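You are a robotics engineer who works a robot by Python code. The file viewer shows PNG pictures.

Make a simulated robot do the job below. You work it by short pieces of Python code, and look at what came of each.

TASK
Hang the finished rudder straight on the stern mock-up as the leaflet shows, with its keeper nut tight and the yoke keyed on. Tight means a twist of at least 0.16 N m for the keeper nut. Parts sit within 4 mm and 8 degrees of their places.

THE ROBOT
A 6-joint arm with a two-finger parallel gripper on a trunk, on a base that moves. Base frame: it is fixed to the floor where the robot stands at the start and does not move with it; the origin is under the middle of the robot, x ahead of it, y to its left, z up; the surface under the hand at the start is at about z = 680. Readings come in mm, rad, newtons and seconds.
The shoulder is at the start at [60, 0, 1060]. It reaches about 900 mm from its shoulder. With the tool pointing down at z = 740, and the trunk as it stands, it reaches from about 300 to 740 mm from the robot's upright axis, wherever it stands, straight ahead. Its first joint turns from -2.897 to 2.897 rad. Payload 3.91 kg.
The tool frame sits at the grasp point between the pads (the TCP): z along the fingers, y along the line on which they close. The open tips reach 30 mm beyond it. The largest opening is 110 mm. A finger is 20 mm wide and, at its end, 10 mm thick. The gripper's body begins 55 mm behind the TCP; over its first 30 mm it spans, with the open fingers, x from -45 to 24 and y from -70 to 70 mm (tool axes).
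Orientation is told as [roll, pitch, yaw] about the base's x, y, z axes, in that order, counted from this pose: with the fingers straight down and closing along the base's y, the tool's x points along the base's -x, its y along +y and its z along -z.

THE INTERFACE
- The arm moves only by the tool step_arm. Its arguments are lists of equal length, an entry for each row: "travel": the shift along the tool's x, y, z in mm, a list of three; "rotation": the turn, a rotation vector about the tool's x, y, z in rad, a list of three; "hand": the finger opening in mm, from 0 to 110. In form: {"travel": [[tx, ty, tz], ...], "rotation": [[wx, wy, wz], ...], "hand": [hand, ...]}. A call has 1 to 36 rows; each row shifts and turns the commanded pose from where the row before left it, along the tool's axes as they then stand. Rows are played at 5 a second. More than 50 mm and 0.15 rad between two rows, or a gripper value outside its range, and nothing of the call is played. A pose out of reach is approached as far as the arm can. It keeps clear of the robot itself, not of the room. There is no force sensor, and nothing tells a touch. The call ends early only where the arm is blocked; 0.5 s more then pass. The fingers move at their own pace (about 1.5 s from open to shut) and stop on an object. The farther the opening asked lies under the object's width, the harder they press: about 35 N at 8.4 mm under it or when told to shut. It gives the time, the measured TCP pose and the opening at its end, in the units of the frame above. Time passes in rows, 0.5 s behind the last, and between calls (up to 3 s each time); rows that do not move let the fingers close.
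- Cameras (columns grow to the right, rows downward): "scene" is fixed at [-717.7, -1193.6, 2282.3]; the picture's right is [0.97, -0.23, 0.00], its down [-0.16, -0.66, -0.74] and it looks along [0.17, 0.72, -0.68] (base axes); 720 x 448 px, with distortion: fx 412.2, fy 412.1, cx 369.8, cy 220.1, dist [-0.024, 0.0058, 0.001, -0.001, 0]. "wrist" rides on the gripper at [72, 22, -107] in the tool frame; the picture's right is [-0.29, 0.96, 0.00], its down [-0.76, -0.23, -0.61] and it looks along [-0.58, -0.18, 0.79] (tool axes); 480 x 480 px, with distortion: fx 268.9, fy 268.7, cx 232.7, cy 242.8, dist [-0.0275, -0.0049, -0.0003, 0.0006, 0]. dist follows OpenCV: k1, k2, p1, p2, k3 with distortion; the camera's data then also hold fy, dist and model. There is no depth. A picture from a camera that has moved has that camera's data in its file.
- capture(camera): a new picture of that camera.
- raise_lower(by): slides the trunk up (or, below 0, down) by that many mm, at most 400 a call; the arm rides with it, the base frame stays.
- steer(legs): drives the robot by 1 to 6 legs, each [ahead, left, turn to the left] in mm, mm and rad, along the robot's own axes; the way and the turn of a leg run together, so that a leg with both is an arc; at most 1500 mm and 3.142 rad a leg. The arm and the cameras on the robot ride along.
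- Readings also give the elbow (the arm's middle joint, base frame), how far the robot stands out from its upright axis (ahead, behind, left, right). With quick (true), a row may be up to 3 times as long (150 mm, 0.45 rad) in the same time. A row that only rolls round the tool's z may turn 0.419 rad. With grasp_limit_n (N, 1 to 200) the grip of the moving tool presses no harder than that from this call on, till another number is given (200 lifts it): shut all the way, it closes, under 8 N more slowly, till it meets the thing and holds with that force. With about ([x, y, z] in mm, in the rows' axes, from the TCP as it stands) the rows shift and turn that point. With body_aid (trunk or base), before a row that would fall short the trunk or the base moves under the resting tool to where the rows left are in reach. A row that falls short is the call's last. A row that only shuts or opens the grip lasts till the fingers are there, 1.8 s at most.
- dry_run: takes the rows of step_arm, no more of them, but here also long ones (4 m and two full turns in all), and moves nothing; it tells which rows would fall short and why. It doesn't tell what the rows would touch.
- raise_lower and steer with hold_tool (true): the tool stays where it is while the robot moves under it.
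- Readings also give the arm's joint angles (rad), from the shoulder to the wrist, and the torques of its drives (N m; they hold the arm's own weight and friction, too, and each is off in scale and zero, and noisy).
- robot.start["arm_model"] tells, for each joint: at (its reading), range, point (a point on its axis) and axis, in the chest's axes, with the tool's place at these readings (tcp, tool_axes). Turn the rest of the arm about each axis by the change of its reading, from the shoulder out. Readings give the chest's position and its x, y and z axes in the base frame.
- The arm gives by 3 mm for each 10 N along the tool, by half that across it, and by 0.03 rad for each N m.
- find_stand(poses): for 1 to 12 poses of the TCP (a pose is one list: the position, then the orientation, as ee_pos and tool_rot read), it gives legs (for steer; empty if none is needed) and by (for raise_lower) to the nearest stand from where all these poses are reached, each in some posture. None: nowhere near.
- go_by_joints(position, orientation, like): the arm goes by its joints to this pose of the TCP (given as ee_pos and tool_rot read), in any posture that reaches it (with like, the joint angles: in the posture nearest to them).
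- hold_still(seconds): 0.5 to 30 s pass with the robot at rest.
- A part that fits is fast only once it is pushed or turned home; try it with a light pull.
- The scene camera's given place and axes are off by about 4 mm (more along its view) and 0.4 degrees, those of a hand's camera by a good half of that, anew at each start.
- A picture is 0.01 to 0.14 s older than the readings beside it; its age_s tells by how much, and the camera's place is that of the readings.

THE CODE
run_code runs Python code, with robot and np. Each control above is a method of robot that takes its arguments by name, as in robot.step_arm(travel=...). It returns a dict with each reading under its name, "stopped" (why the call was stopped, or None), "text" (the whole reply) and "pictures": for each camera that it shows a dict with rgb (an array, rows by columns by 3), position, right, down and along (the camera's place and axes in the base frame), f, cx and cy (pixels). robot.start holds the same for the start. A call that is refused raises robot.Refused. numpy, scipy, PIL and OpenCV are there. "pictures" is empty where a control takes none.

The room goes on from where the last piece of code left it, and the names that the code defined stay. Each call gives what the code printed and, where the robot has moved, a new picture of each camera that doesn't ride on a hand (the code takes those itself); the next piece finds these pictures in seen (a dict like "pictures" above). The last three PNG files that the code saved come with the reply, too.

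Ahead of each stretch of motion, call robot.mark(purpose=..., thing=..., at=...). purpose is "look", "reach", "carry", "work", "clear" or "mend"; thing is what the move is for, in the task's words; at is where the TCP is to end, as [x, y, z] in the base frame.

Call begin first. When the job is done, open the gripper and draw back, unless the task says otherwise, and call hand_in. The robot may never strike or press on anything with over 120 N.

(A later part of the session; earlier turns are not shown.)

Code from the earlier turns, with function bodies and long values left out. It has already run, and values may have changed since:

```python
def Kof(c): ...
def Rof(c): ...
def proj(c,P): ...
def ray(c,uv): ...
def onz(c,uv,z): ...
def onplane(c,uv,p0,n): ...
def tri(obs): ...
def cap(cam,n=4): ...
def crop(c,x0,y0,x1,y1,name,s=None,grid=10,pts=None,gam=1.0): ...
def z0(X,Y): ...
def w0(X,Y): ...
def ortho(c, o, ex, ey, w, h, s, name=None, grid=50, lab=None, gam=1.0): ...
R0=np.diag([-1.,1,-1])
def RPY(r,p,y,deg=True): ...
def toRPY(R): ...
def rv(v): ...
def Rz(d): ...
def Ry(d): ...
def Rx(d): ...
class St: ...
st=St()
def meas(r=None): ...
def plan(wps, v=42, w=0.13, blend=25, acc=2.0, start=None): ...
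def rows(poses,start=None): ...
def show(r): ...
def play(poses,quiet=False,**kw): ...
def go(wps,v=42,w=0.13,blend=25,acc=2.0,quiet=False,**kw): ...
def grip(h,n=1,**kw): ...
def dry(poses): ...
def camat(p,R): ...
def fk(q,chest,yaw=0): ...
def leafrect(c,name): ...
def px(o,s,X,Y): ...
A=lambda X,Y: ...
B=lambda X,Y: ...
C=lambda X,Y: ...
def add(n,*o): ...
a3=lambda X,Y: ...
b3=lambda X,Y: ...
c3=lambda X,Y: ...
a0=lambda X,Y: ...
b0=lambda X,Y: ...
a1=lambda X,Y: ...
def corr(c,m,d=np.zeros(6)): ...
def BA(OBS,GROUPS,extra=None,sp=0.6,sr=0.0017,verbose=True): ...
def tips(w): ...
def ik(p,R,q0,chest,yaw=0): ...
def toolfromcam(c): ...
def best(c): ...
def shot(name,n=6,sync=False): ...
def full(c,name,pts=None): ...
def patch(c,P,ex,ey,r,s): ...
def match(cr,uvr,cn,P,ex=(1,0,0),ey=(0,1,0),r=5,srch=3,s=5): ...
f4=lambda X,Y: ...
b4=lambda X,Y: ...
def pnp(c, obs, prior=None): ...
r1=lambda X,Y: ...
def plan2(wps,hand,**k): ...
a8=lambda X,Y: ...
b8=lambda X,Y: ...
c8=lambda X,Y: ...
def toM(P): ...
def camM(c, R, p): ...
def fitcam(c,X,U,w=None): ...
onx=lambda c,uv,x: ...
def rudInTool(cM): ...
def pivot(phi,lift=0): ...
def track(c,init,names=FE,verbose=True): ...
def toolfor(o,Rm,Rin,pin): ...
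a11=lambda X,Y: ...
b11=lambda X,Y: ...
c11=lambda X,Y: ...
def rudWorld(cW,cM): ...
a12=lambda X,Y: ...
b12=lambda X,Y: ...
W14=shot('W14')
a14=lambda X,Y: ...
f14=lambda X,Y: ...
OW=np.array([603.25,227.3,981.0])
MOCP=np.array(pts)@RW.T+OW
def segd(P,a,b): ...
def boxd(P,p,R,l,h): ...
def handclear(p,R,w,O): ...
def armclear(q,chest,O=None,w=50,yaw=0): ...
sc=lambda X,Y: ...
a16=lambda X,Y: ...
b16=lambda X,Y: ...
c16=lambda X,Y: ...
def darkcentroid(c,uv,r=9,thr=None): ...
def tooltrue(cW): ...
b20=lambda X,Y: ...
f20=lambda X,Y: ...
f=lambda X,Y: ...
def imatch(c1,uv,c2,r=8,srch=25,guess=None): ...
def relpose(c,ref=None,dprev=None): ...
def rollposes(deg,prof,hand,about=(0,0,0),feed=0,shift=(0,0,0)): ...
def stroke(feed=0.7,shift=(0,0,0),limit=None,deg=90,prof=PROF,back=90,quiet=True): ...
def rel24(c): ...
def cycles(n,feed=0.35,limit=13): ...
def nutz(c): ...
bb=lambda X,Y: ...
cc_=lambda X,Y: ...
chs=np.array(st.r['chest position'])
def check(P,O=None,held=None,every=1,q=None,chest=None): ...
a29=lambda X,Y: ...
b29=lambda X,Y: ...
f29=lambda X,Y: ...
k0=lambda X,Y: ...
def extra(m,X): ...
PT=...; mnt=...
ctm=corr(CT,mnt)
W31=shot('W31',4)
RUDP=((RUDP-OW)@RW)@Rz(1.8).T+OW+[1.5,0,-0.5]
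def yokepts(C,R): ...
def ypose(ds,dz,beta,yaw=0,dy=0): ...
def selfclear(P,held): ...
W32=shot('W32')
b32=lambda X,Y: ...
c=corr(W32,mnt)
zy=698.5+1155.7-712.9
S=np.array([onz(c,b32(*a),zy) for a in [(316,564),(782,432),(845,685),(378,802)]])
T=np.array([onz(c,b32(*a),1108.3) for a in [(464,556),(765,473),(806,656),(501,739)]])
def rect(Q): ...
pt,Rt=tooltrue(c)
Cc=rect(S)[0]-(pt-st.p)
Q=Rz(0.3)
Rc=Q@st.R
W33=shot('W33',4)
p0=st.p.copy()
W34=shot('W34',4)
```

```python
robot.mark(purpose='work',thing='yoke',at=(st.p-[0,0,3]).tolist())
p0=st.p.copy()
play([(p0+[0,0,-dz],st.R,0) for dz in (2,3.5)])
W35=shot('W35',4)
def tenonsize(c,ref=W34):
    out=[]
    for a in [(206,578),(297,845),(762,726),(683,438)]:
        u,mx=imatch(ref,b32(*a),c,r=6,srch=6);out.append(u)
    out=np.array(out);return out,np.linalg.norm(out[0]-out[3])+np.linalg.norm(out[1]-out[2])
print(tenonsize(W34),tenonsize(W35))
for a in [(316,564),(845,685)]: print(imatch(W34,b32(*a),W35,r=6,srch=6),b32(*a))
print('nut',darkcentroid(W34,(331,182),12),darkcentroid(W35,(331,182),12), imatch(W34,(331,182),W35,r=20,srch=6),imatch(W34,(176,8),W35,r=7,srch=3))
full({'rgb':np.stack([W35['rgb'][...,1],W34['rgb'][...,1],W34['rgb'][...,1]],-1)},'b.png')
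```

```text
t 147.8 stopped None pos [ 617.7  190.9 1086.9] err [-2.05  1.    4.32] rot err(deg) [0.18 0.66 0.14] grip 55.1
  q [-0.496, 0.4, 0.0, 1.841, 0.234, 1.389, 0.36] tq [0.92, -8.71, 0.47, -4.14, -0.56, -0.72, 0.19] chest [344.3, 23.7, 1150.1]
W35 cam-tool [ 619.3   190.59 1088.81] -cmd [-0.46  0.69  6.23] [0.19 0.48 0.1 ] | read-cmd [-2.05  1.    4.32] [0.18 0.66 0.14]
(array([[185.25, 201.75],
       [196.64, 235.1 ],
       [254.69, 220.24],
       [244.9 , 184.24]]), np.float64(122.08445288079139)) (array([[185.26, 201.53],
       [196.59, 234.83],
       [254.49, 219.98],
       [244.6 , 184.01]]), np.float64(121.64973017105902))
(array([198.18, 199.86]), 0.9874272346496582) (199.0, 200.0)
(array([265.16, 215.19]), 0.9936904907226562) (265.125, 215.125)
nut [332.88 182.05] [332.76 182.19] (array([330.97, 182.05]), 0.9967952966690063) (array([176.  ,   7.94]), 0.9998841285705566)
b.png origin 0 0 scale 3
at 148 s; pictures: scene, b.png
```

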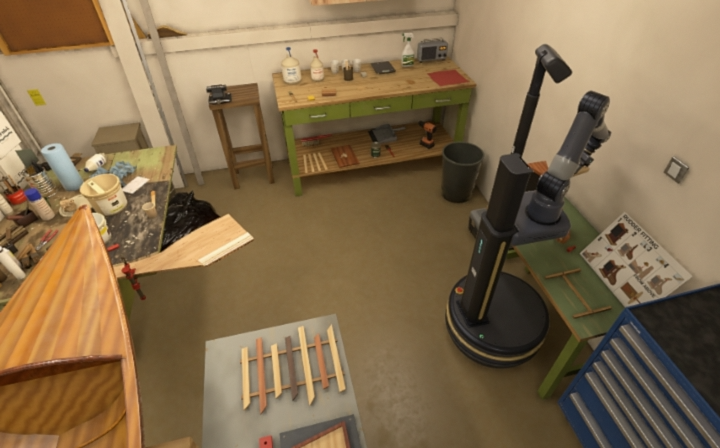

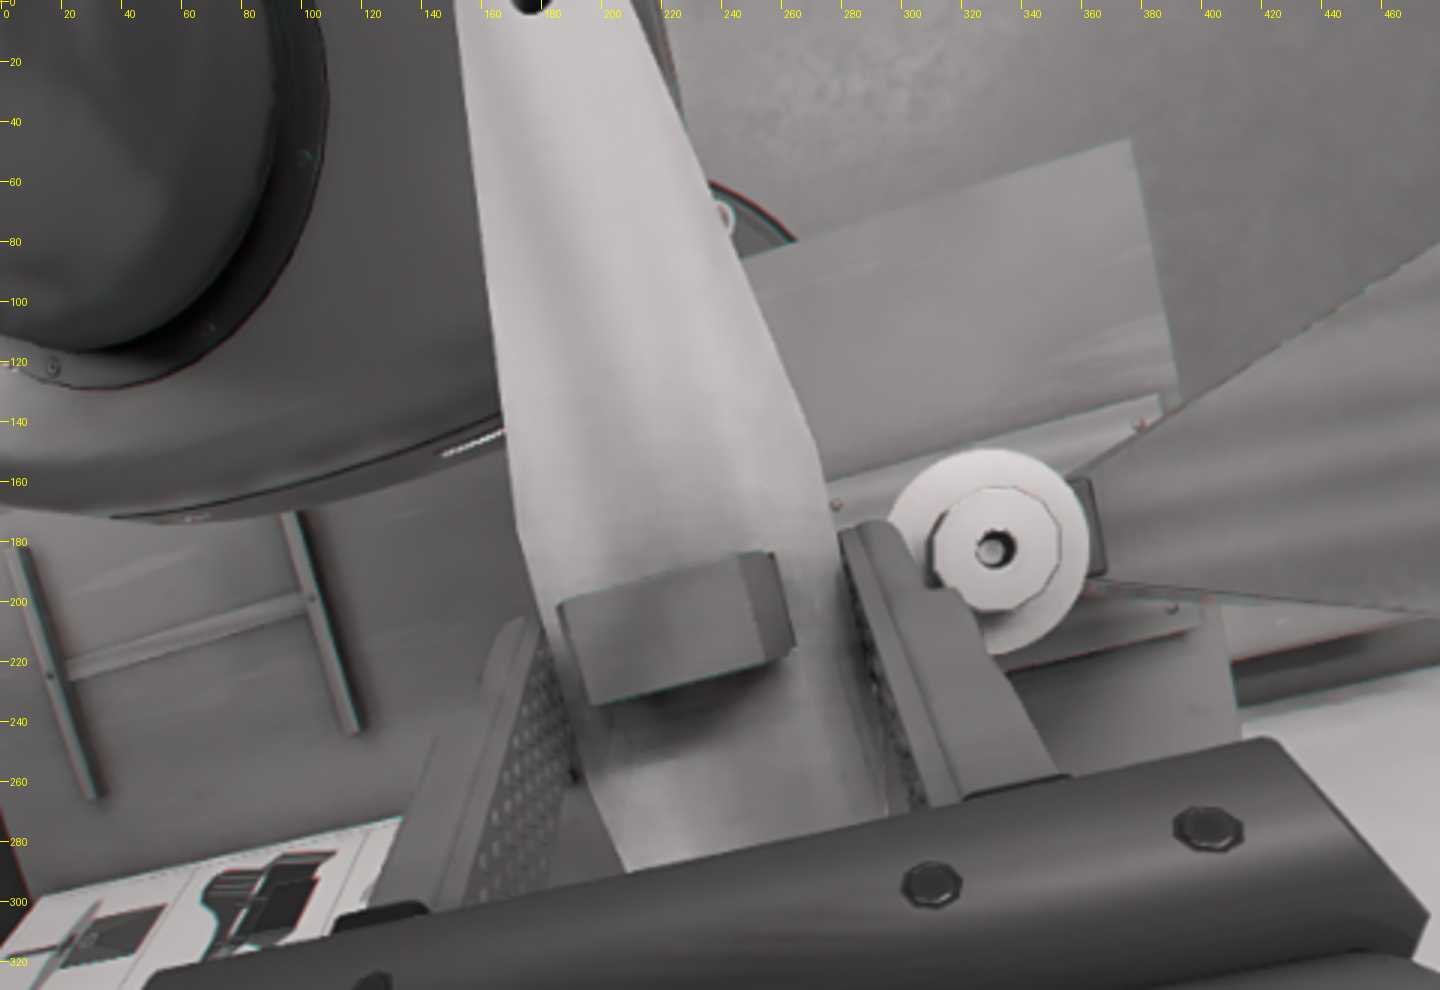

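```python
for a in [(1065,613),(133,810),(1190,762),(42,955),(1150,805)]: print('body',onplane(ctm,w0(*a),[24,0,0],[1,0,0]).round(1),onplane(ctm,w0(*a),[0,0,-55],[0,0,1]).round(1))
b31=lambda X,Y:px((35,165),10,X,Y)
obs=[(PT['kRA'],b31(112,268)),(PT['kRB'],b31(322,141)),(PT['kFB'],b31(481,458)),(PT['kFA'],b31(266,590)),(PT['kRBb'],b31(540,169))]
c31,d=pnp(W31,obs);print(d[:3],[np.round(proj(c31,X)[0]-u,1) for X,u in obs])
KC=np.mean([PT[k] for k in ['kRA','kRB','kFA','kFB']],0);KC[2]=680;KA=19.0
tk=lambda P:((P-KC)@Rz(KA)).round(1)
print('head',[tk(onz(c31,u,699.1)) for X,u in obs[:4]],[tk(onz(c31,b31(*a),680)) for a in [(540,169),(676,455)]])
print('shank bottom B',[tk(onz(c31,b31(*a),680)) for a in [(650,510),(872,950)]])
for z in (691,692,693): print(z,'shank top',[tk(onz(c31,b31(*a),z)) for a in [(420,590),(650,1045),(545,530),(775,1000),(725,1090),(800,1050)]])
# leaflet's left edge
c14=corr(W14,mnt);print('leaflet',onplane(c14,f(293,334),[0,-29,0],[0.018,-1,0]),onplane(c14,f(399,863),[0,-27,0],[0.018,-1,0]))
```

```text
body [ 24.   53.6 -58.2] [ 20.8  55.7 -55. ]
body [ 24.  -51.7 -57.9] [ 21. -56. -55.]
body [ 24.   53.1 -75.9] [ -9.5  74.4 -55. ]
body [ 24.  -52.3 -75.7] [  -9.  -100.9  -55. ]
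body [ 24.   48.6 -78.7] [-17.6  71.3 -55. ]
[ 0.36  0.71 -0.33] [array([-0.2,  0.3]), array([ 0.1, -0.2]), array([-0. ,  0.2]), array([0.4, 0. ]), array([-0.2, -0.4])]
head [array([-10.7,  -8.3,  19.1]), array([-10.5,   8.5,  19.1]), array([10.2,  8.4, 19.1]), array([10.6, -8.9, 19.1])] [array([-10.2,   8.6,   0. ]), array([10.4,  8.1,  0. ])]
shank bottom B [array([12.7,  4.5,  0. ]), array([45.3,  4.4,  0. ])]
691 shank top [array([12.9, -5.5, 11. ]), array([45.1, -5.8, 11. ]), array([13.5,  4.4, 11. ]), array([46.1,  3.8, 11. ]), array([49.8, -2.4, 11. ]), array([49.6,  3.7, 11. ])]
692 shank top [array([13.2, -4.7, 12. ]), array([45.1, -5. , 12. ]), array([13.8,  5.1, 12. ]), array([46.1,  4.5, 12. ]), array([49.8, -1.7, 12. ]), array([49.6,  4.4, 12. ])]
693 shank top [array([13.5, -4. , 13. ]), array([45.2, -4.3, 13. ]), array([14. ,  5.8, 13. ]), array([46.2,  5.2, 13. ]), array([49.8, -1. , 13. ]), array([49.7,  5.1, 13. ])]
leaflet [677.01 -16.81 705.82] [816.01 -12.31 955.54]
at 148 s; pictures: none, as the robot has not moved
```

```python
HIN=np.array([604.0,227.0,1070])-np.array([-1.7,0.7,0])
p0,R0_=st.p+[0,0,3.5],st.R.copy()
def swing(a,p,R): Q=Rz(a);return HIN+Q@(p-HIN),Q@R
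P=[(*swing(a,p0,R0_),0) for a in (-0.3,-1.5,-3.3,-5.2,-6.7,-7.4,-7.5)]
robot.mark(purpose='work',thing='yoke',at=P[-1][0].tolist())
play(P)
W36=shot('W36',4);full(W36,'a.png')
c=corr(W36,mnt)
T=np.array([onz(c,imatch(W34,b32(*a),W36,r=6,srch=10)[0],1108.3) for a in [(222,570),(683,438),(762,726),(297,845)]]);print(rect(T))
T=np.array([onz(corr(W34,mnt),b32(*a),1108.3) for a in [(222,570),(683,438),(762,726),(297,845)]]);print(rect(T))
```

```text
t 149.3 stopped None pos [ 613.6  189.3 1087.6] err [-1.28  0.92  1.52] rot err(deg) [0.02 0.25 0.25] grip 55.1
  q [-0.468, 0.37, 0.0, 1.88, 0.278, 1.356, 0.438] tq [-0.09, -10.46, 0.57, -4.04, 0.04, 0.63, 0.14] chest [344.7, 23.8, 1149.9]
W36 cam-tool [ 614.77  190.23 1088.85] -cmd [-0.11  1.86  2.77] [-0.01  0.07  0.03] | read-cmd [-1.28  0.92  1.52] [0.02 0.25 0.25]
a.png origin 0 0 scale 3
(array([ 602.06,  191.36, 1108.3 ]), np.float64(25.4), np.float64(15.0), np.float64(-4.5), np.float64(-4.6))
(array([ 605.41,  190.03, 1108.3 ]), np.float64(25.3), np.float64(15.0), np.float64(1.9), np.float64(2.2))
at 149 s; pictures: scene, a.png
```

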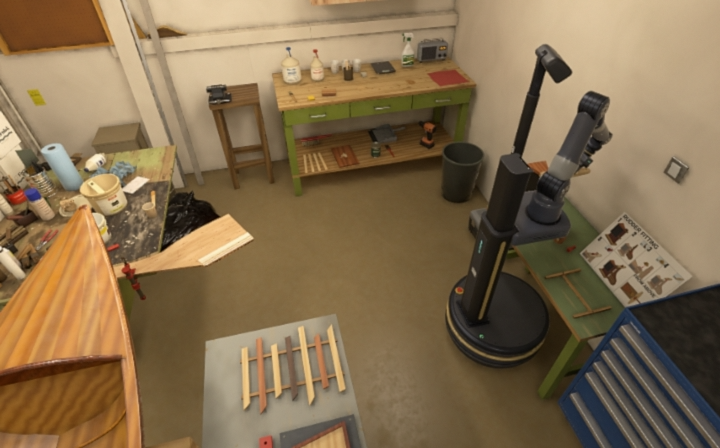

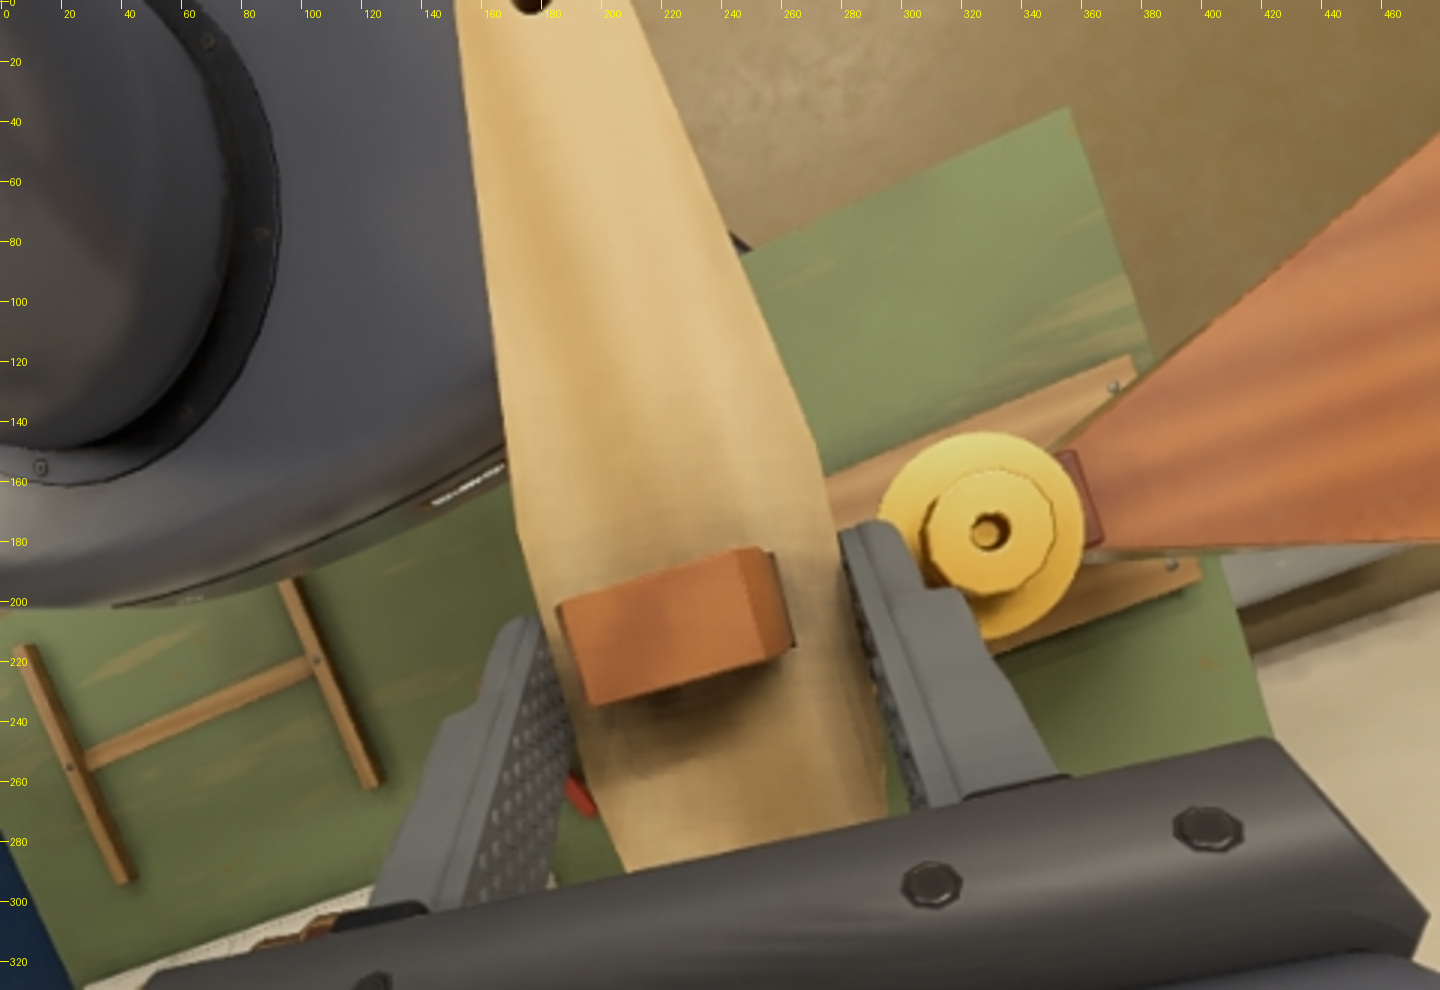

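```python
RUDP=((RUDP-OW-[1.5,0,-0.5])@Rz(1.8))@Rz(-4.6).T+OW+[1.5,0,-0.5]
YOKP=yokepts(np.array([602,191.2,1073.5]),Rz(-5.5))
OBST=np.r_[RUDP,MOCP,YOKP]
def handclear(p,R,w,O):
    hl=max(58,w/2+16)
    return dict(body=boxd(O,p,R,[-45,-hl,-110],[24,hl,-55]).min(),cam=np.linalg.norm(O-(p+R@[80,24,-118]),axis=1).min()-28,
      fing=min(min(boxd(O,p,R,[-10,min(s*w/2,s*(w/2+t)),-55],[10,max(s*w/2,s*(w/2+t)),z]).min() for t,z in ((10,30),(18,5))) for s in(1,-1)))
Rk=Rz(18)@Ry(4)@R0
pa=np.array([655,30,1140.])
p0=st.p.copy()
P=[(p0,st.R,72)]+plan2([(p0+[8,0,68],st.R,None,22),(np.array([640,110,1160.]),Rz(8)@Ry(16)@R0),(pa,Rk)],72,blend=15,v=36)
P=[(p,R,72 if i<7 else 36) for i,(p,R,h) in enumerate(P)]
q=check(P);dry(P)
kt=KC+Rz(KA)@[-1.5,0,3.0];pk=kt-30*Rk[:,2];print(pk)
ch3=chs+[-260,0,0]
check([(pk+[0,0,dz],Rk,32) for dz in (400,300,200,150,100,70,40,0)],q=q,chest=ch3);
```

```text
[ 615.  188. 1086.]  [-0.45  0.38  0.    1.88  0.27  1.35  0.44] fing 6 body 37 hand 59
[ 616.  188. 1093.]  [-0.45  0.36  0.    1.87  0.27  1.37  0.44] fing 6 body 44 hand 64
[ 618.  188. 1109.]  [-0.44  0.33  0.    1.84  0.27  1.42  0.45] fing 8 body 59 hand 79
[ 620.  188. 1130.]  [-0.44  0.3   0.    1.81  0.26  1.49  0.47] fing 19 body 78 wall 94
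[ 623.  185. 1152.]  [-0.43  0.26  0.    1.77  0.25  1.55  0.47] fing 25 wall 92 body 99
[ 630.  157. 1156.]  [-0.39  0.2   0.    1.8   0.17  1.53  0.36] fing 21 wall 101 body 106
[ 636.  128. 1159.]  [-0.34  0.14  0.    1.84  0.09  1.48  0.24] fing 26 body 109 wall 112
[ 642.   97. 1157.]  [-0.26  0.08  0.    1.89  0.03  1.41  0.09] fing 60 body 110 wall 124
[ 649.   63. 1148.]  [-0.15  0.04  0.    1.95 -0.01  1.31 -0.08] fing 82 body 116 wall 135
[ 653.   38. 1142.]  [-0.06  0.01  0.    1.99 -0.02  1.23 -0.22] fing 102 body 126 wall 144
[ 655.   30. 1140.]  [-0.03  0.01  0.    2.   -0.02  1.2  -0.27] fing 109 body 131 wall 147
every row is in reach
[643.63   6.15 712.93]
[ 644.    6. 1113.]  [ 0.04  0.67  0.    1.22 -0.02  1.31 -0.34] fing 125 body 125 wall 158
[ 644.    6. 1013.]  [ 0.04  0.81  0.    1.32 -0.03  1.08 -0.33] body 86 hand 119 fing 119
[644.   6. 913.]  [ 0.04  1.    0.    1.33 -0.03  0.88 -0.32] fing 56 body 92 wr 97
[644.   6. 863.]  [ 0.04  1.11  0.    1.31 -0.03  0.79 -0.32] fing 28 body 69 wr 91
[644.   6. 813.]  [ 0.04  1.22  0.    1.26 -0.04  0.72 -0.32] fing 26 body 26 hand 70
[644.   6. 783.]  [ 0.04  1.29  0.    1.23 -0.04  0.69 -0.31] body 7 fing 26 hand 47
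[644.   6. 753.]  [ 0.04  1.37  0.    1.18 -0.04  0.66 -0.31] body 8 fing 25 cam 28
[644.   6. 713.]  [ 0.04  1.47  0.    1.11 -0.04  0.63 -0.31] cam 5 body 8 hand 15
at 149 s; pictures: scene
```

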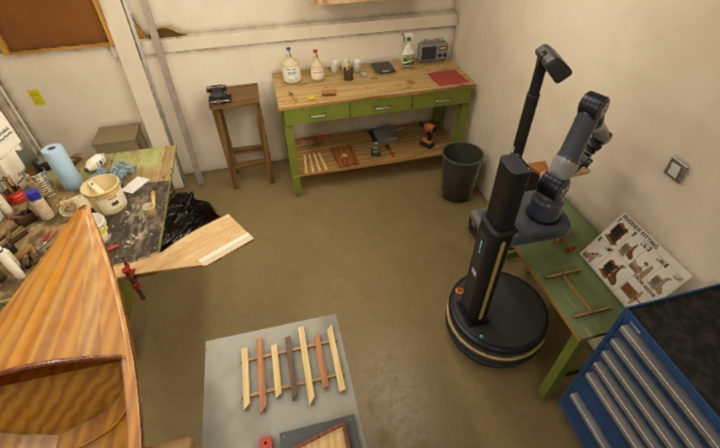

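```python
robot.mark(purpose='clear',thing='yoke',at=pa.tolist())
play(P)
robot.mark(purpose='reach',thing='key',at=pk.tolist())
pm,Rm=meas()
r=robot.steer(legs=[[-260,0,0]],hold_tool=True);st.r=r;print(r['text']);show(r)
W37=shot('W37',4);full(W37,'a.png',proj(corr(W37,mnt),[PT[k] for k in ['kRA','kRB','kFA','kFB','screwF','stud']]))
```

```text
t 153.0 stopped None pos [ 655.    29.6 1141.2] err [ 0.  -0.4  1.2] rot err(deg) [0.09 0.64 0.14] grip 36.4
  q [-0.044, 0.007, 0.0, 1.997, -0.017, 1.213, -0.272] tq [-0.24, -4.75, 0.49, -5.65, -0.1, 0.26, 0.08] chest [344.3, 23.4, 1149.9]
t: 158.8
ee_pos: [653.9, 30.6, 1140.1]
tool_rot: [0.001, 0.072, 0.315]
grip_width: 36.4
joint angles: [-0.023, 0.672, 0.0, 1.134, -0.021, 1.405, -0.295]
joint torques: [0.15, -17.84, 0.45, -6.12, -0.12, 0.2, 0.03]
elbow: [342.0, 28.8, 1453.1]
trunk travel left (down, up): [-590.0, 0.0]
robot x, y, heading: [83.2, 28.8, -0.009]
stands out: [626.0, 296.0, 296.0, 296.0]
chest position: [86.3, 26.4, 1149.4]
chest axes: [[1.0, -0.006, -0.0009], [0.006, 1.0, -0.0005], [0.0009, 0.0005, 1.0]]
t 158.8 stopped None pos [ 653.9   30.6 1140.1] err [-1.1  0.6  0.1] rot err(deg) [0.02 0.14 0.04] grip 36.4
  q [-0.023, 0.672, 0.0, 1.134, -0.021, 1.405, -0.295] tq [0.15, -17.84, 0.45, -6.12, -0.12, 0.2, 0.03] chest [86.3, 26.4, 1149.4]
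W37 cam-tool [ 655.82   31.16 1140.53] -cmd [0.82 1.16 0.53] [0.01 0.18 0.12] | read-cmd [-1.1  0.6  0.1] [0.02 0.14 0.04]
a.png origin 0 0 scale 3
at 159 s; pictures: scene, a.png
```

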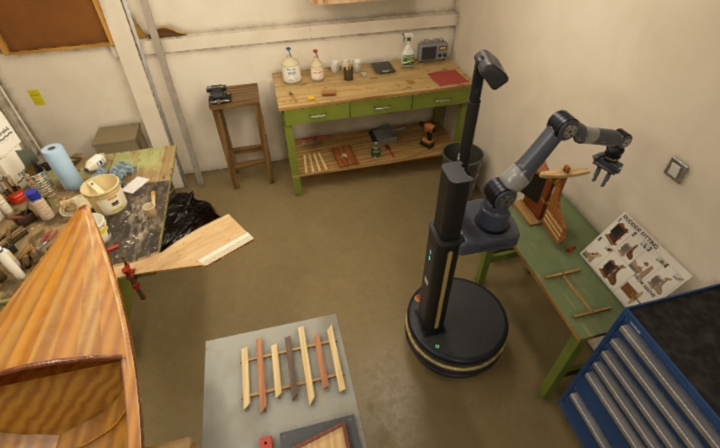

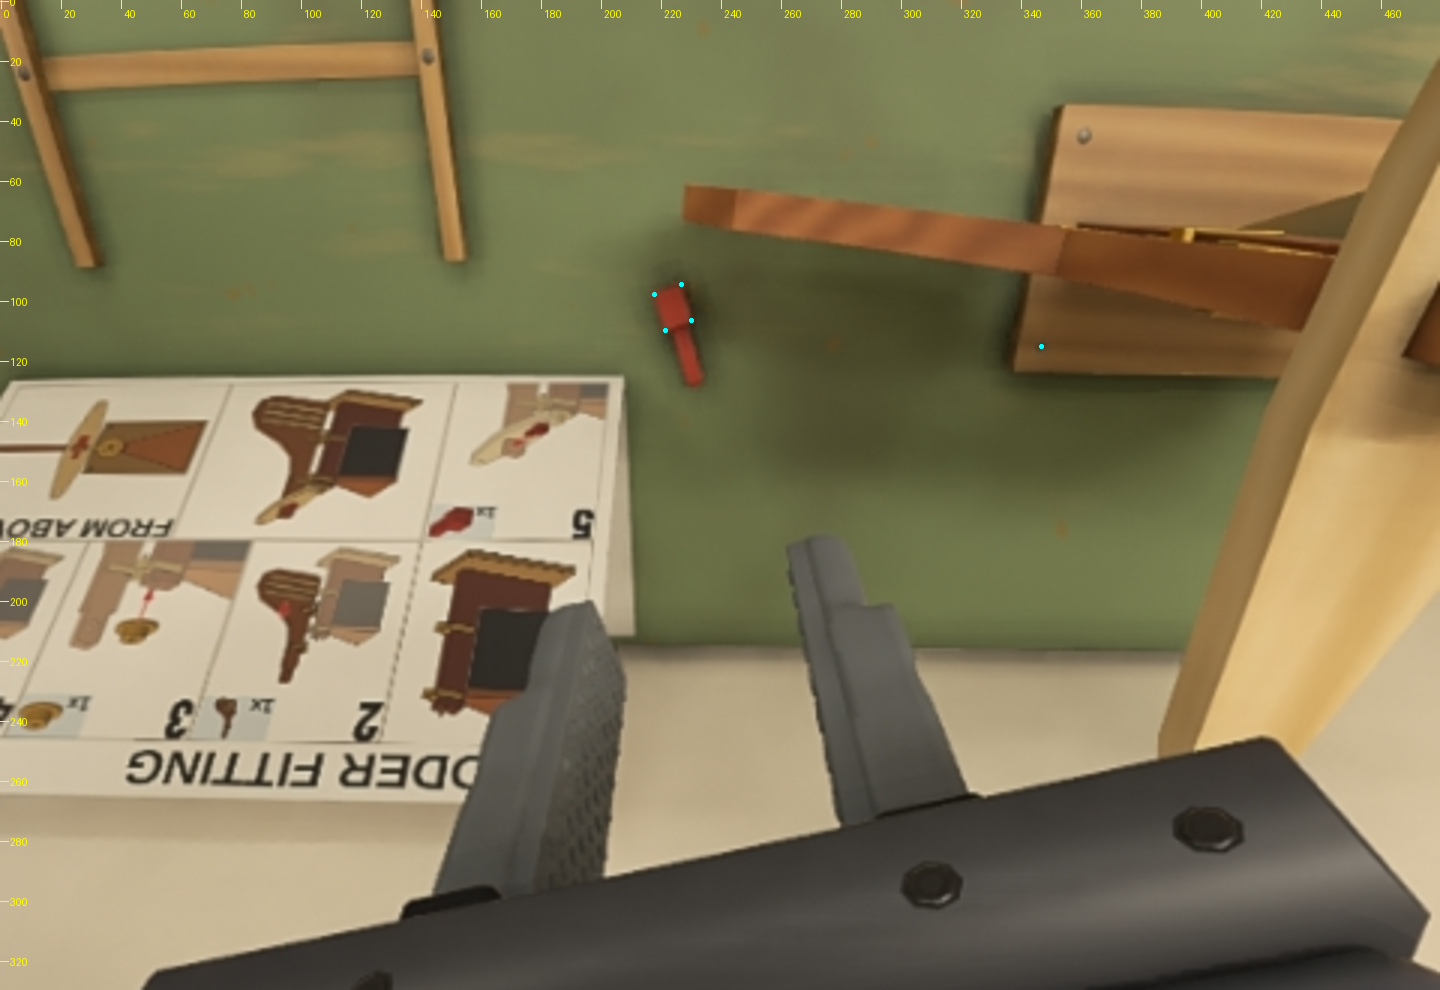

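```python
c=corr(W37,mnt);chs=np.array(st.r['chest position'])
bt=[onz(c,f(*a),z) for a,z in [((684,184),783),((683,222),783),((737,189),833),((733,229),833),((1062,228),872),((1058,274),872)]];print(np.round(bt,1))
print('model tip',OW+[1.5,0,0]+Rz(-4.6)@[8,-215,-198],OW+[1.5,0,0]+Rz(-4.6)@[8,-189,-148])
Rk=Rz(17.8)@Ry(5)@R0
kt=KC+Rz(KA)@[-3.8,0,3.2];pk=kt-30*Rk[:,2]
e0=np.array([-0.5,0.8,1.0])
P=plan2([(pk+[14,0,200]-e0,Rk),(pk+[8,0,55]-e0,Rk,None,26)],33,v=44,blend=20)
check([(p+e0,R,h) for p,R,h in P],every=3)
play(P)
W38=shot('W38',4);full(W38,'a.png',proj(corr(W38,mnt),[PT[k] for k in ['kRA','kRB','kFA','kFB']]));crop(W38,195,125,285,235,'b.png',s=10,grid=5,gam=.7)
```

```text
[[579.6  14.6 783. ]
 [595.6  14.3 783. ]
 [581.7  39.5 833. ]
 [596.9  38.4 833. ]
 [591.7 170.3 872. ]
 [608.1 172.8 872. ]]
model tip [595.48  12.35 783.  ] [597.57  38.27 833.  ]
[ 655.   30. 1130.]  [-0.01  0.68  0.    1.15 -0.02  1.37 -0.29] fing 108 body 124 wall 147
[ 655.   17. 1013.]  [ 0.02  0.84  0.    1.27 -0.03  1.11 -0.31] body 76 fing 108 hand 109
[655.   6. 895.]  [ 0.04  1.06  0.    1.27 -0.04  0.89 -0.32] fing 51 wr 93 body 100
[652.   6. 819.]  [ 0.04  1.23  0.    1.23 -0.04  0.77 -0.31] fing 34 body 35 hand 79
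[650.   6. 768.]  [ 0.04  1.34  0.    1.17 -0.05  0.71 -0.31] body 15 fing 32 cam 40
t 162.5 stopped None pos [647.6   4.9 768.4] err [-2.85  0.14  1.31] rot err(deg) [0.26 0.13 0.34] grip 33.3
  q [0.024, 1.337, 0.0, 1.183, -0.04, 0.707, -0.316] tq [-0.1, -20.85, 0.63, -3.04, -0.1, 0.24, 0.06] chest [86.7, 26.3, 1149.4]
W38 cam-tool [648.05   4.59 768.5 ] -cmd [-2.4  -0.17  1.41] [0.28 0.03 0.24] | read-cmd [-2.85  0.14  1.31] [0.26 0.13 0.34]
a.png origin 0 0 scale 3
b.png origin 195 125 scale 10
at 162 s; pictures: scene, a.png, b.png
```

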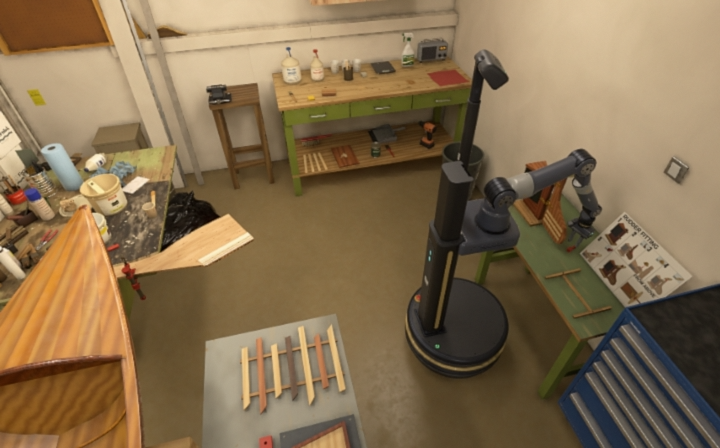

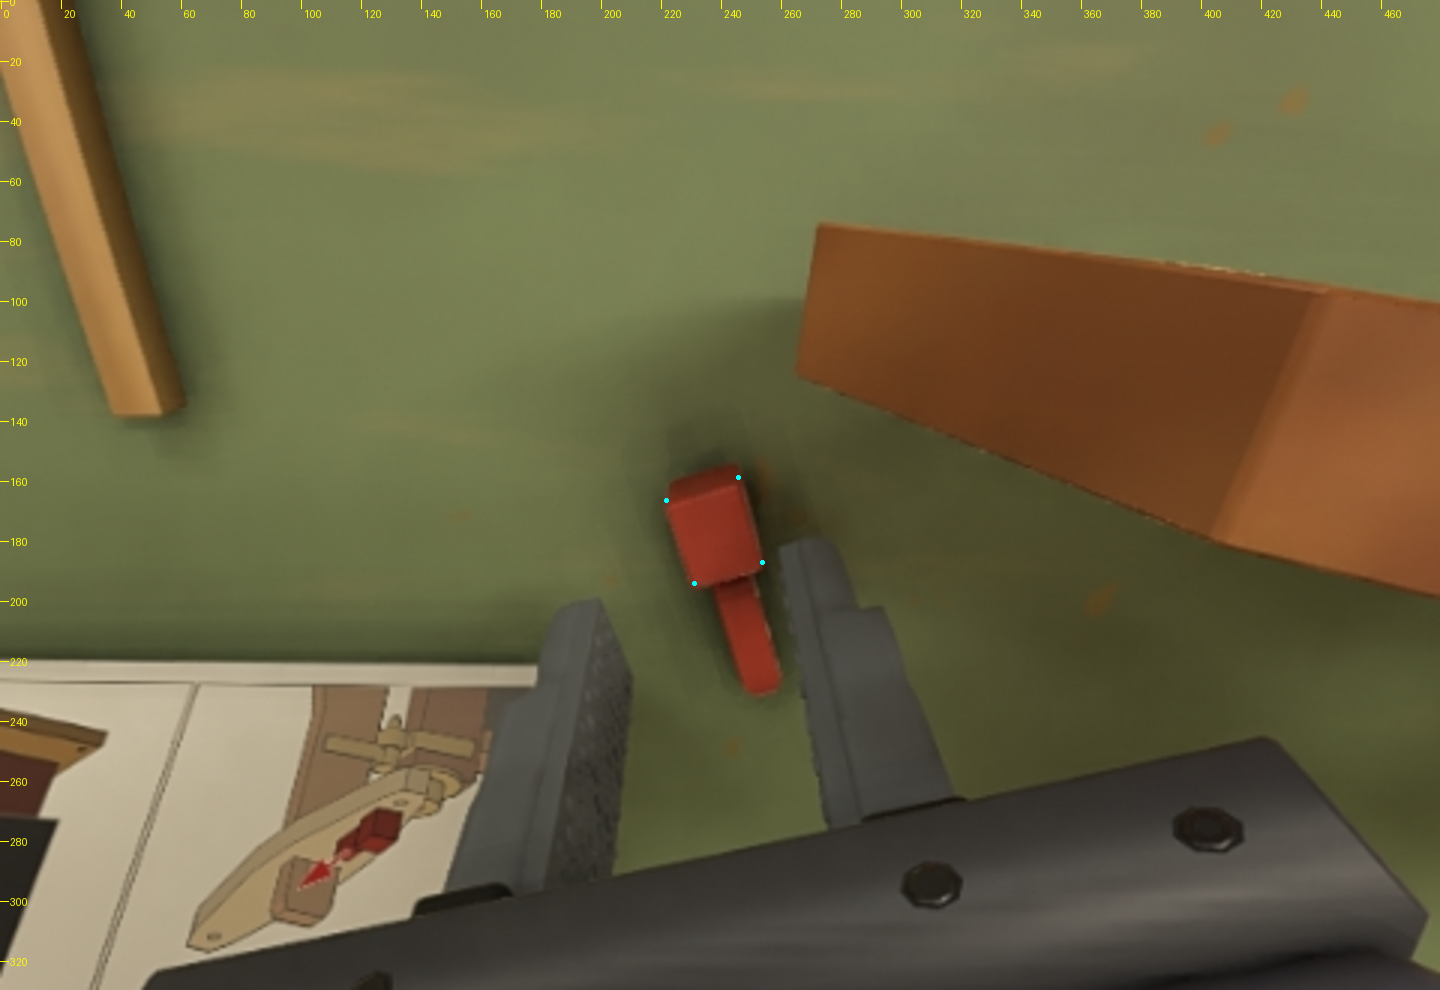

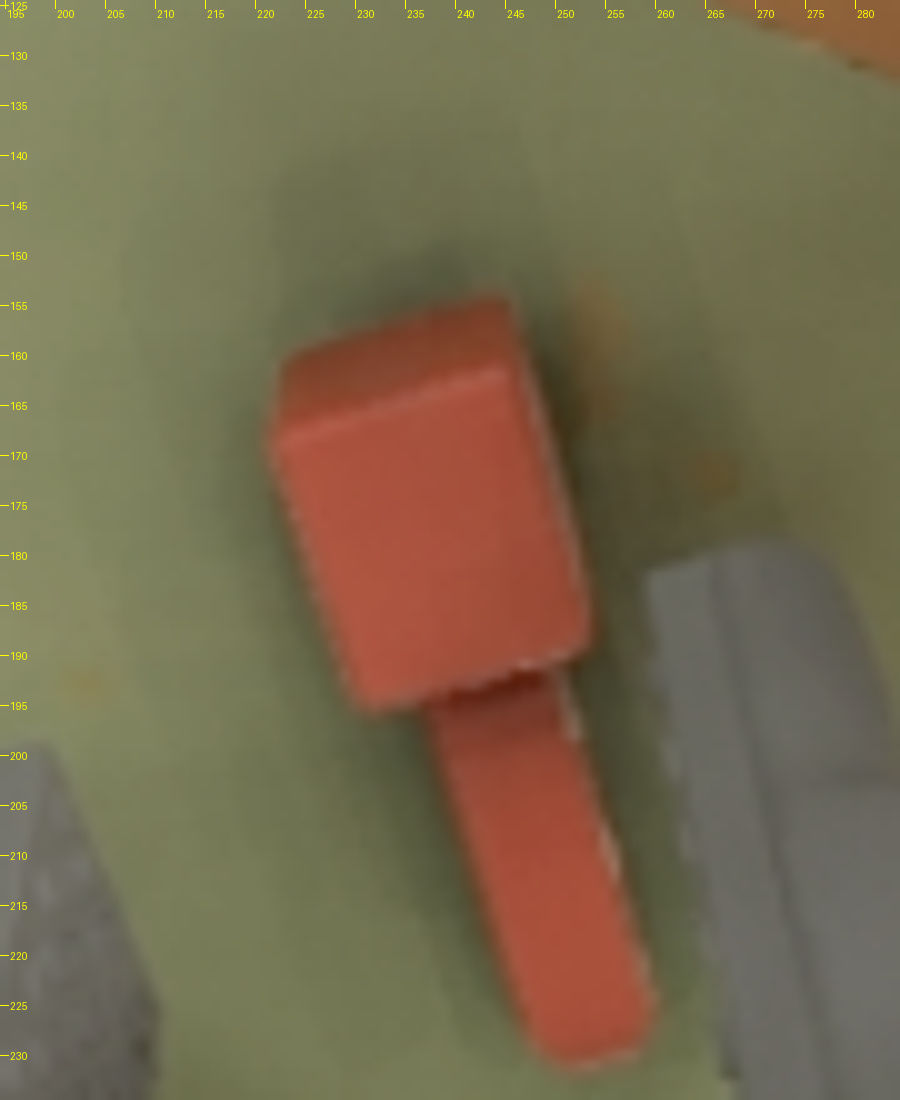

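```python
b38=lambda X,Y:px((195,125),10,X,Y)
obs=[(PT['kRA'],b38(269,435)),(PT['kRB'],b38(517,362)),(PT['kFB'],b38(601,648)),(PT['kFA'],b38(360,722)),(PT['kRBb'],b38(510,290))]
c38,d=pnp(W38,obs);print(d[:3],[np.round(proj(c38,X)[0]-u,1) for X,u in obs])
a=onz(c38,b38(488,692),692);b=onz(c38,b38(591,1025),692);h0=onz(c38,b38(393,398),699.1);print(tk(a),tk(b),tk(h0),'heading',np.degrees(np.arctan2(*(b-h0)[[1,0]])))
pt,Rt=tooltrue(c38);err=pt-st.p;Rerr=Rt@st.R.T;print(err)
Rk=Rz(18.6)@Ry(5)@R0;pk=kt-30*Rk[:,2]
Rc=Rerr.T@Rk;pc=pk-np.array([err[0]*.5-1.0,err[1]*.6,1.5])
play(plan2([(pc+[1,0,18],Rc),(pc,Rc,None,10)],33,v=18,blend=8))
W39=shot('W39',4);full(W39,'a.png')
```

```text
[-0.66 -0.14 -1.41] [array([0.3, 0.3]), array([-0.3,  0.1]), array([-0.5, -0.2]), array([ 0.8, -0.4]), array([-0.3,  0.1])]
[14.3 -0.5 12. ] [44.  -0.8 12. ] [-10.7   0.1  19.1] heading 18.043174925541337
[-3.28 -0.33 -0.13]
t 164.1 stopped None pos [640.9   5.5 714. ] err [-3.68 -0.29  2.41] rot err(deg) [0.03 0.24 0.27] grip 33.3
  q [0.019, 1.464, 0.0, 1.117, -0.056, 0.642, -0.302] tq [-0.36, -21.76, 0.6, -2.3, -0.12, 0.12, 0.09] chest [86.8, 26.3, 1149.4]
W39 cam-tool [641.05   5.86 712.98] -cmd [-3.53  0.07  1.39] [0.03 0.02 0.19] | read-cmd [-3.68 -0.29  2.41] [0.03 0.24 0.27]
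a.png origin 0 0 scale 3
at 164 s; pictures: scene, a.png
```

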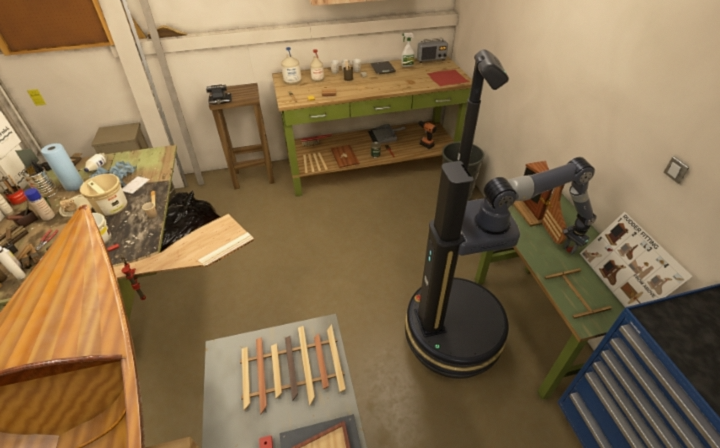

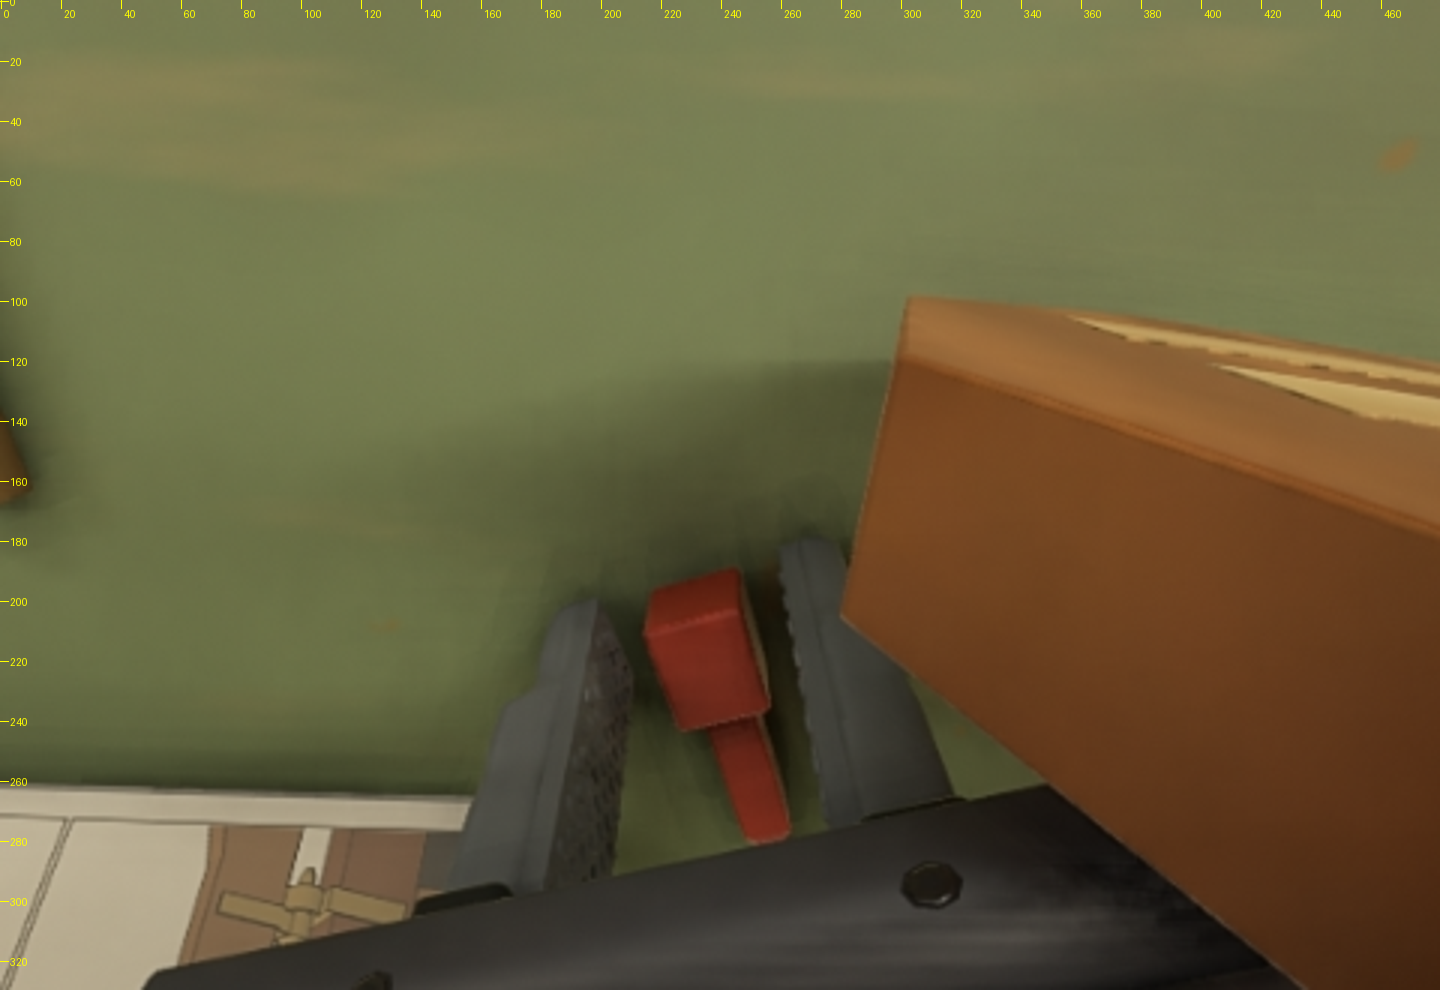

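```python
grip(0,1)
W40=shot('W40',6);crop(W40,195,170,285,290,'b.png',s=10,grid=5,gam=.6)
```

```text
t 164.9 stopped None pos [640.5   5.6 712. ] err [-4.08 -0.19  0.41] rot err(deg) [-0.03  0.22  0.28] grip 16.7
  q [0.019, 1.464, 0.0, 1.117, -0.058, 0.642, -0.3] tq [-0.13, -21.42, 0.4, -2.66, -0.1, 0.16, 0.05] chest [86.8, 26.3, 1149.4]
W40 cam-tool [642.13   5.65 713.41] -cmd [-2.45 -0.14  1.82] [-0.03  0.08  0.29] | read-cmd [-4.08 -0.19  0.41] [-0.03  0.22  0.28]
b.png origin 195 170 scale 10
at 165 s; pictures: scene, b.png
```

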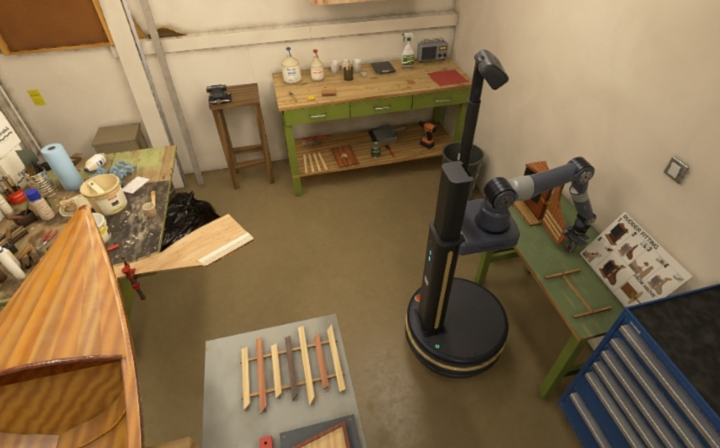

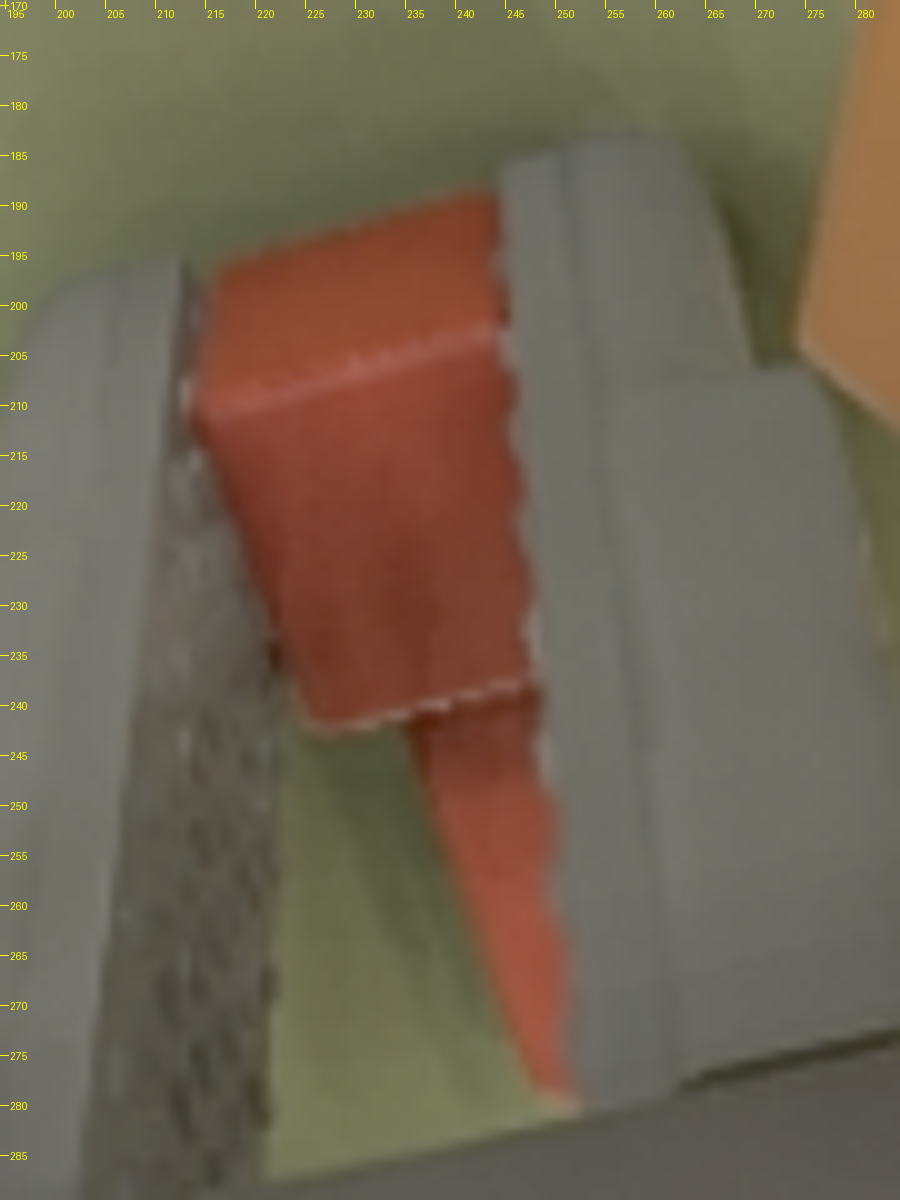

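```python
b40=lambda X,Y:px((195,170),10,X,Y)
# key frame: origin under the head's centre, x along the shank
Rt0=Rz(18.6)@Ry(5)@R0;pt0=np.array([641.2,5.6,713.1])
def camof(p,R):
    c=dict(ctm);c['position']=p+R@ctm['position'];c['right'],c['down'],c['along']=(R@Rof(ctm).T).T;return c
c40=camof(pt0,Rt0)
for n,a,z in [('RA',(190,415),699.1),('FA',(312,742),699.1),('rear edge',(480,335),699.1),('front edge',(520,685),699.1),('RA bottom',(218,266),680.1),('shank A0',(418,745),692),('shank A1',(535,1088),692)]:
    Pw=onz(c40,b40(*a),z);print(n,((Pw-[*pt0[:2],680])@Rz(18.6)).round(2))
pv=np.array([575,148,1158.]);Rv=Rz(-4.6)@Ry(5)@R0
p0=st.p.copy()
P=plan2([(p0+[4,0,25],st.R,None,18),(p0+[14,0,150],st.R,None,40),(np.array([635,50,1070.]),Rz(5)@Ry(5)@R0),(pv,Rv,None,36)],0,v=44,blend=20)
KP=np.array([[s,y,z] for s in np.arange(-10,51,4) for y in (-8,8) for z in (0,19)])
HK=(KP@Rz(18.6).T+KC-pt0)@Rt0
check([(p+[-2.5,0,1.5],R,17) for p,R,h in P],held=HK)
robot.mark(purpose='carry',thing='key',at=[582,193,1107])
play(P)
W41=shot('W41',6);full(W41,'a.png')
```

```text
RA [-8.53 -9.28 19.1 ]
FA [12.74 -9.35 19.1 ]
rear edge [-8.65  6.55 19.1 ]
front edge [12.34  2.93 19.1 ]
RA bottom [-8.83 -9.11  0.1 ]
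shank A0 [19.   -5.04 12.  ]
shank A1 [46.6  -5.29 12.  ]
[643.   6. 720.]  [ 0.03  1.45  0.    1.12 -0.06  0.65 -0.3 ] cam 7 body 8 hand 17 | held 46.1 zmin 686.4 xmax 695
[646.   6. 736.]  [ 0.03  1.41  0.    1.14 -0.05  0.67 -0.3 ] body 11 cam 15 hand 23 | held 41.9 zmin 703.2 xmax 697
[649.   6. 770.]  [ 0.03  1.33  0.    1.18 -0.05  0.71 -0.31] body 13 fing 33 cam 42 | held 43.2 zmin 737.0 xmax 700
[652.   6. 807.]  [ 0.03  1.25  0.    1.22 -0.05  0.75 -0.31] body 25 fing 36 hand 70 | held 46.1 zmin 774.1 xmax 703
[655.   6. 844.]  [ 0.03  1.17  0.    1.24 -0.05  0.81 -0.31] fing 40 body 56 wr 90 | held 50.3 zmin 811.3 xmax 706
[654.  10. 883.]  [ 0.03  1.09  0.    1.27 -0.04  0.87 -0.29] fing 46 wr 87 body 87 | held 54.7 zmin 850.0 xmax 705
[649.  19. 923.]  [ 0.01  1.    0.    1.3  -0.03  0.93 -0.24] fing 66 body 79 wr 88 | held 70.9 zmin 889.9 xmax 701
[645.  27. 963.]  [-0.    0.91  0.    1.32 -0.02  1.   -0.19] body 68 hand 88 fing 93 | held 96.1 zmin 929.8 xmax 697
[ 640.   35. 1003.]  [-0.02  0.83  0.    1.33 -0.02  1.07 -0.13] body 62 hand 88 fing 98 | held 124.7 zmin 969.6 xmax 692
[ 636.   44. 1043.]  [-0.03  0.76  0.    1.32 -0.01  1.15 -0.08] body 59 fing 90 hand 101 | held 109.2 zmin 1009.5 xmax 688
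[ 628.   57. 1077.]  [-0.06  0.69  0.    1.31 -0.    1.23 -0.01] body 67 fing 77 hand 107 | held 94.4 zmin 1044.3 xmax 680
[ 614.   80. 1098.]  [-0.1   0.63  0.    1.34  0.01  1.26  0.07] fing 58 body 61 hand 103 | held 73.4 zmin 1065.2 xmax 666
[ 600.  103. 1119.]  [-0.15  0.58  0.    1.35  0.01  1.29  0.16] fing 44 body 67 hand 106 | held 52.6 zmin 1085.6 xmax 652
[ 586.  125. 1139.]  [-0.2   0.53  0.    1.36  0.02  1.33  0.25] fing 33 body 83 hand 115 | held 42.9 zmin 1106.0 xmax 638
[ 576.  142. 1154.]  [-0.24  0.5   0.    1.36  0.03  1.36  0.31] fing 26 body 98 hand 125 | held 32.5 zmin 1121.3 xmax 628
[ 572.  148. 1160.]  [-0.26  0.49  0.    1.36  0.03  1.38  0.34] fing 27 body 102 hand 129 | held 31.8 zmin 1126.4 xmax 624
t 168.7 stopped None pos [ 575.5  149.8 1158.1] err [0.5 1.8 0.1] rot err(deg) [0.2  0.31 0.17] grip 16.7
  q [-0.269, 0.501, 0.0, 1.344, 0.033, 1.384, 0.33] tq [0.25, -14.2, 0.47, -6.12, -0.04, 0.06, 0.02] chest [86.2, 26.6, 1149.4]
W41 cam-tool [ 576.26  149.22 1159.8 ] -cmd [1.26 1.22 1.8 ] [0.12 0.37 0.31] | read-cmd [0.5 1.8 0.1] [0.2  0.31 0.17]
a.png origin 0 0 scale 3
at 169 s; pictures: scene, a.png
```

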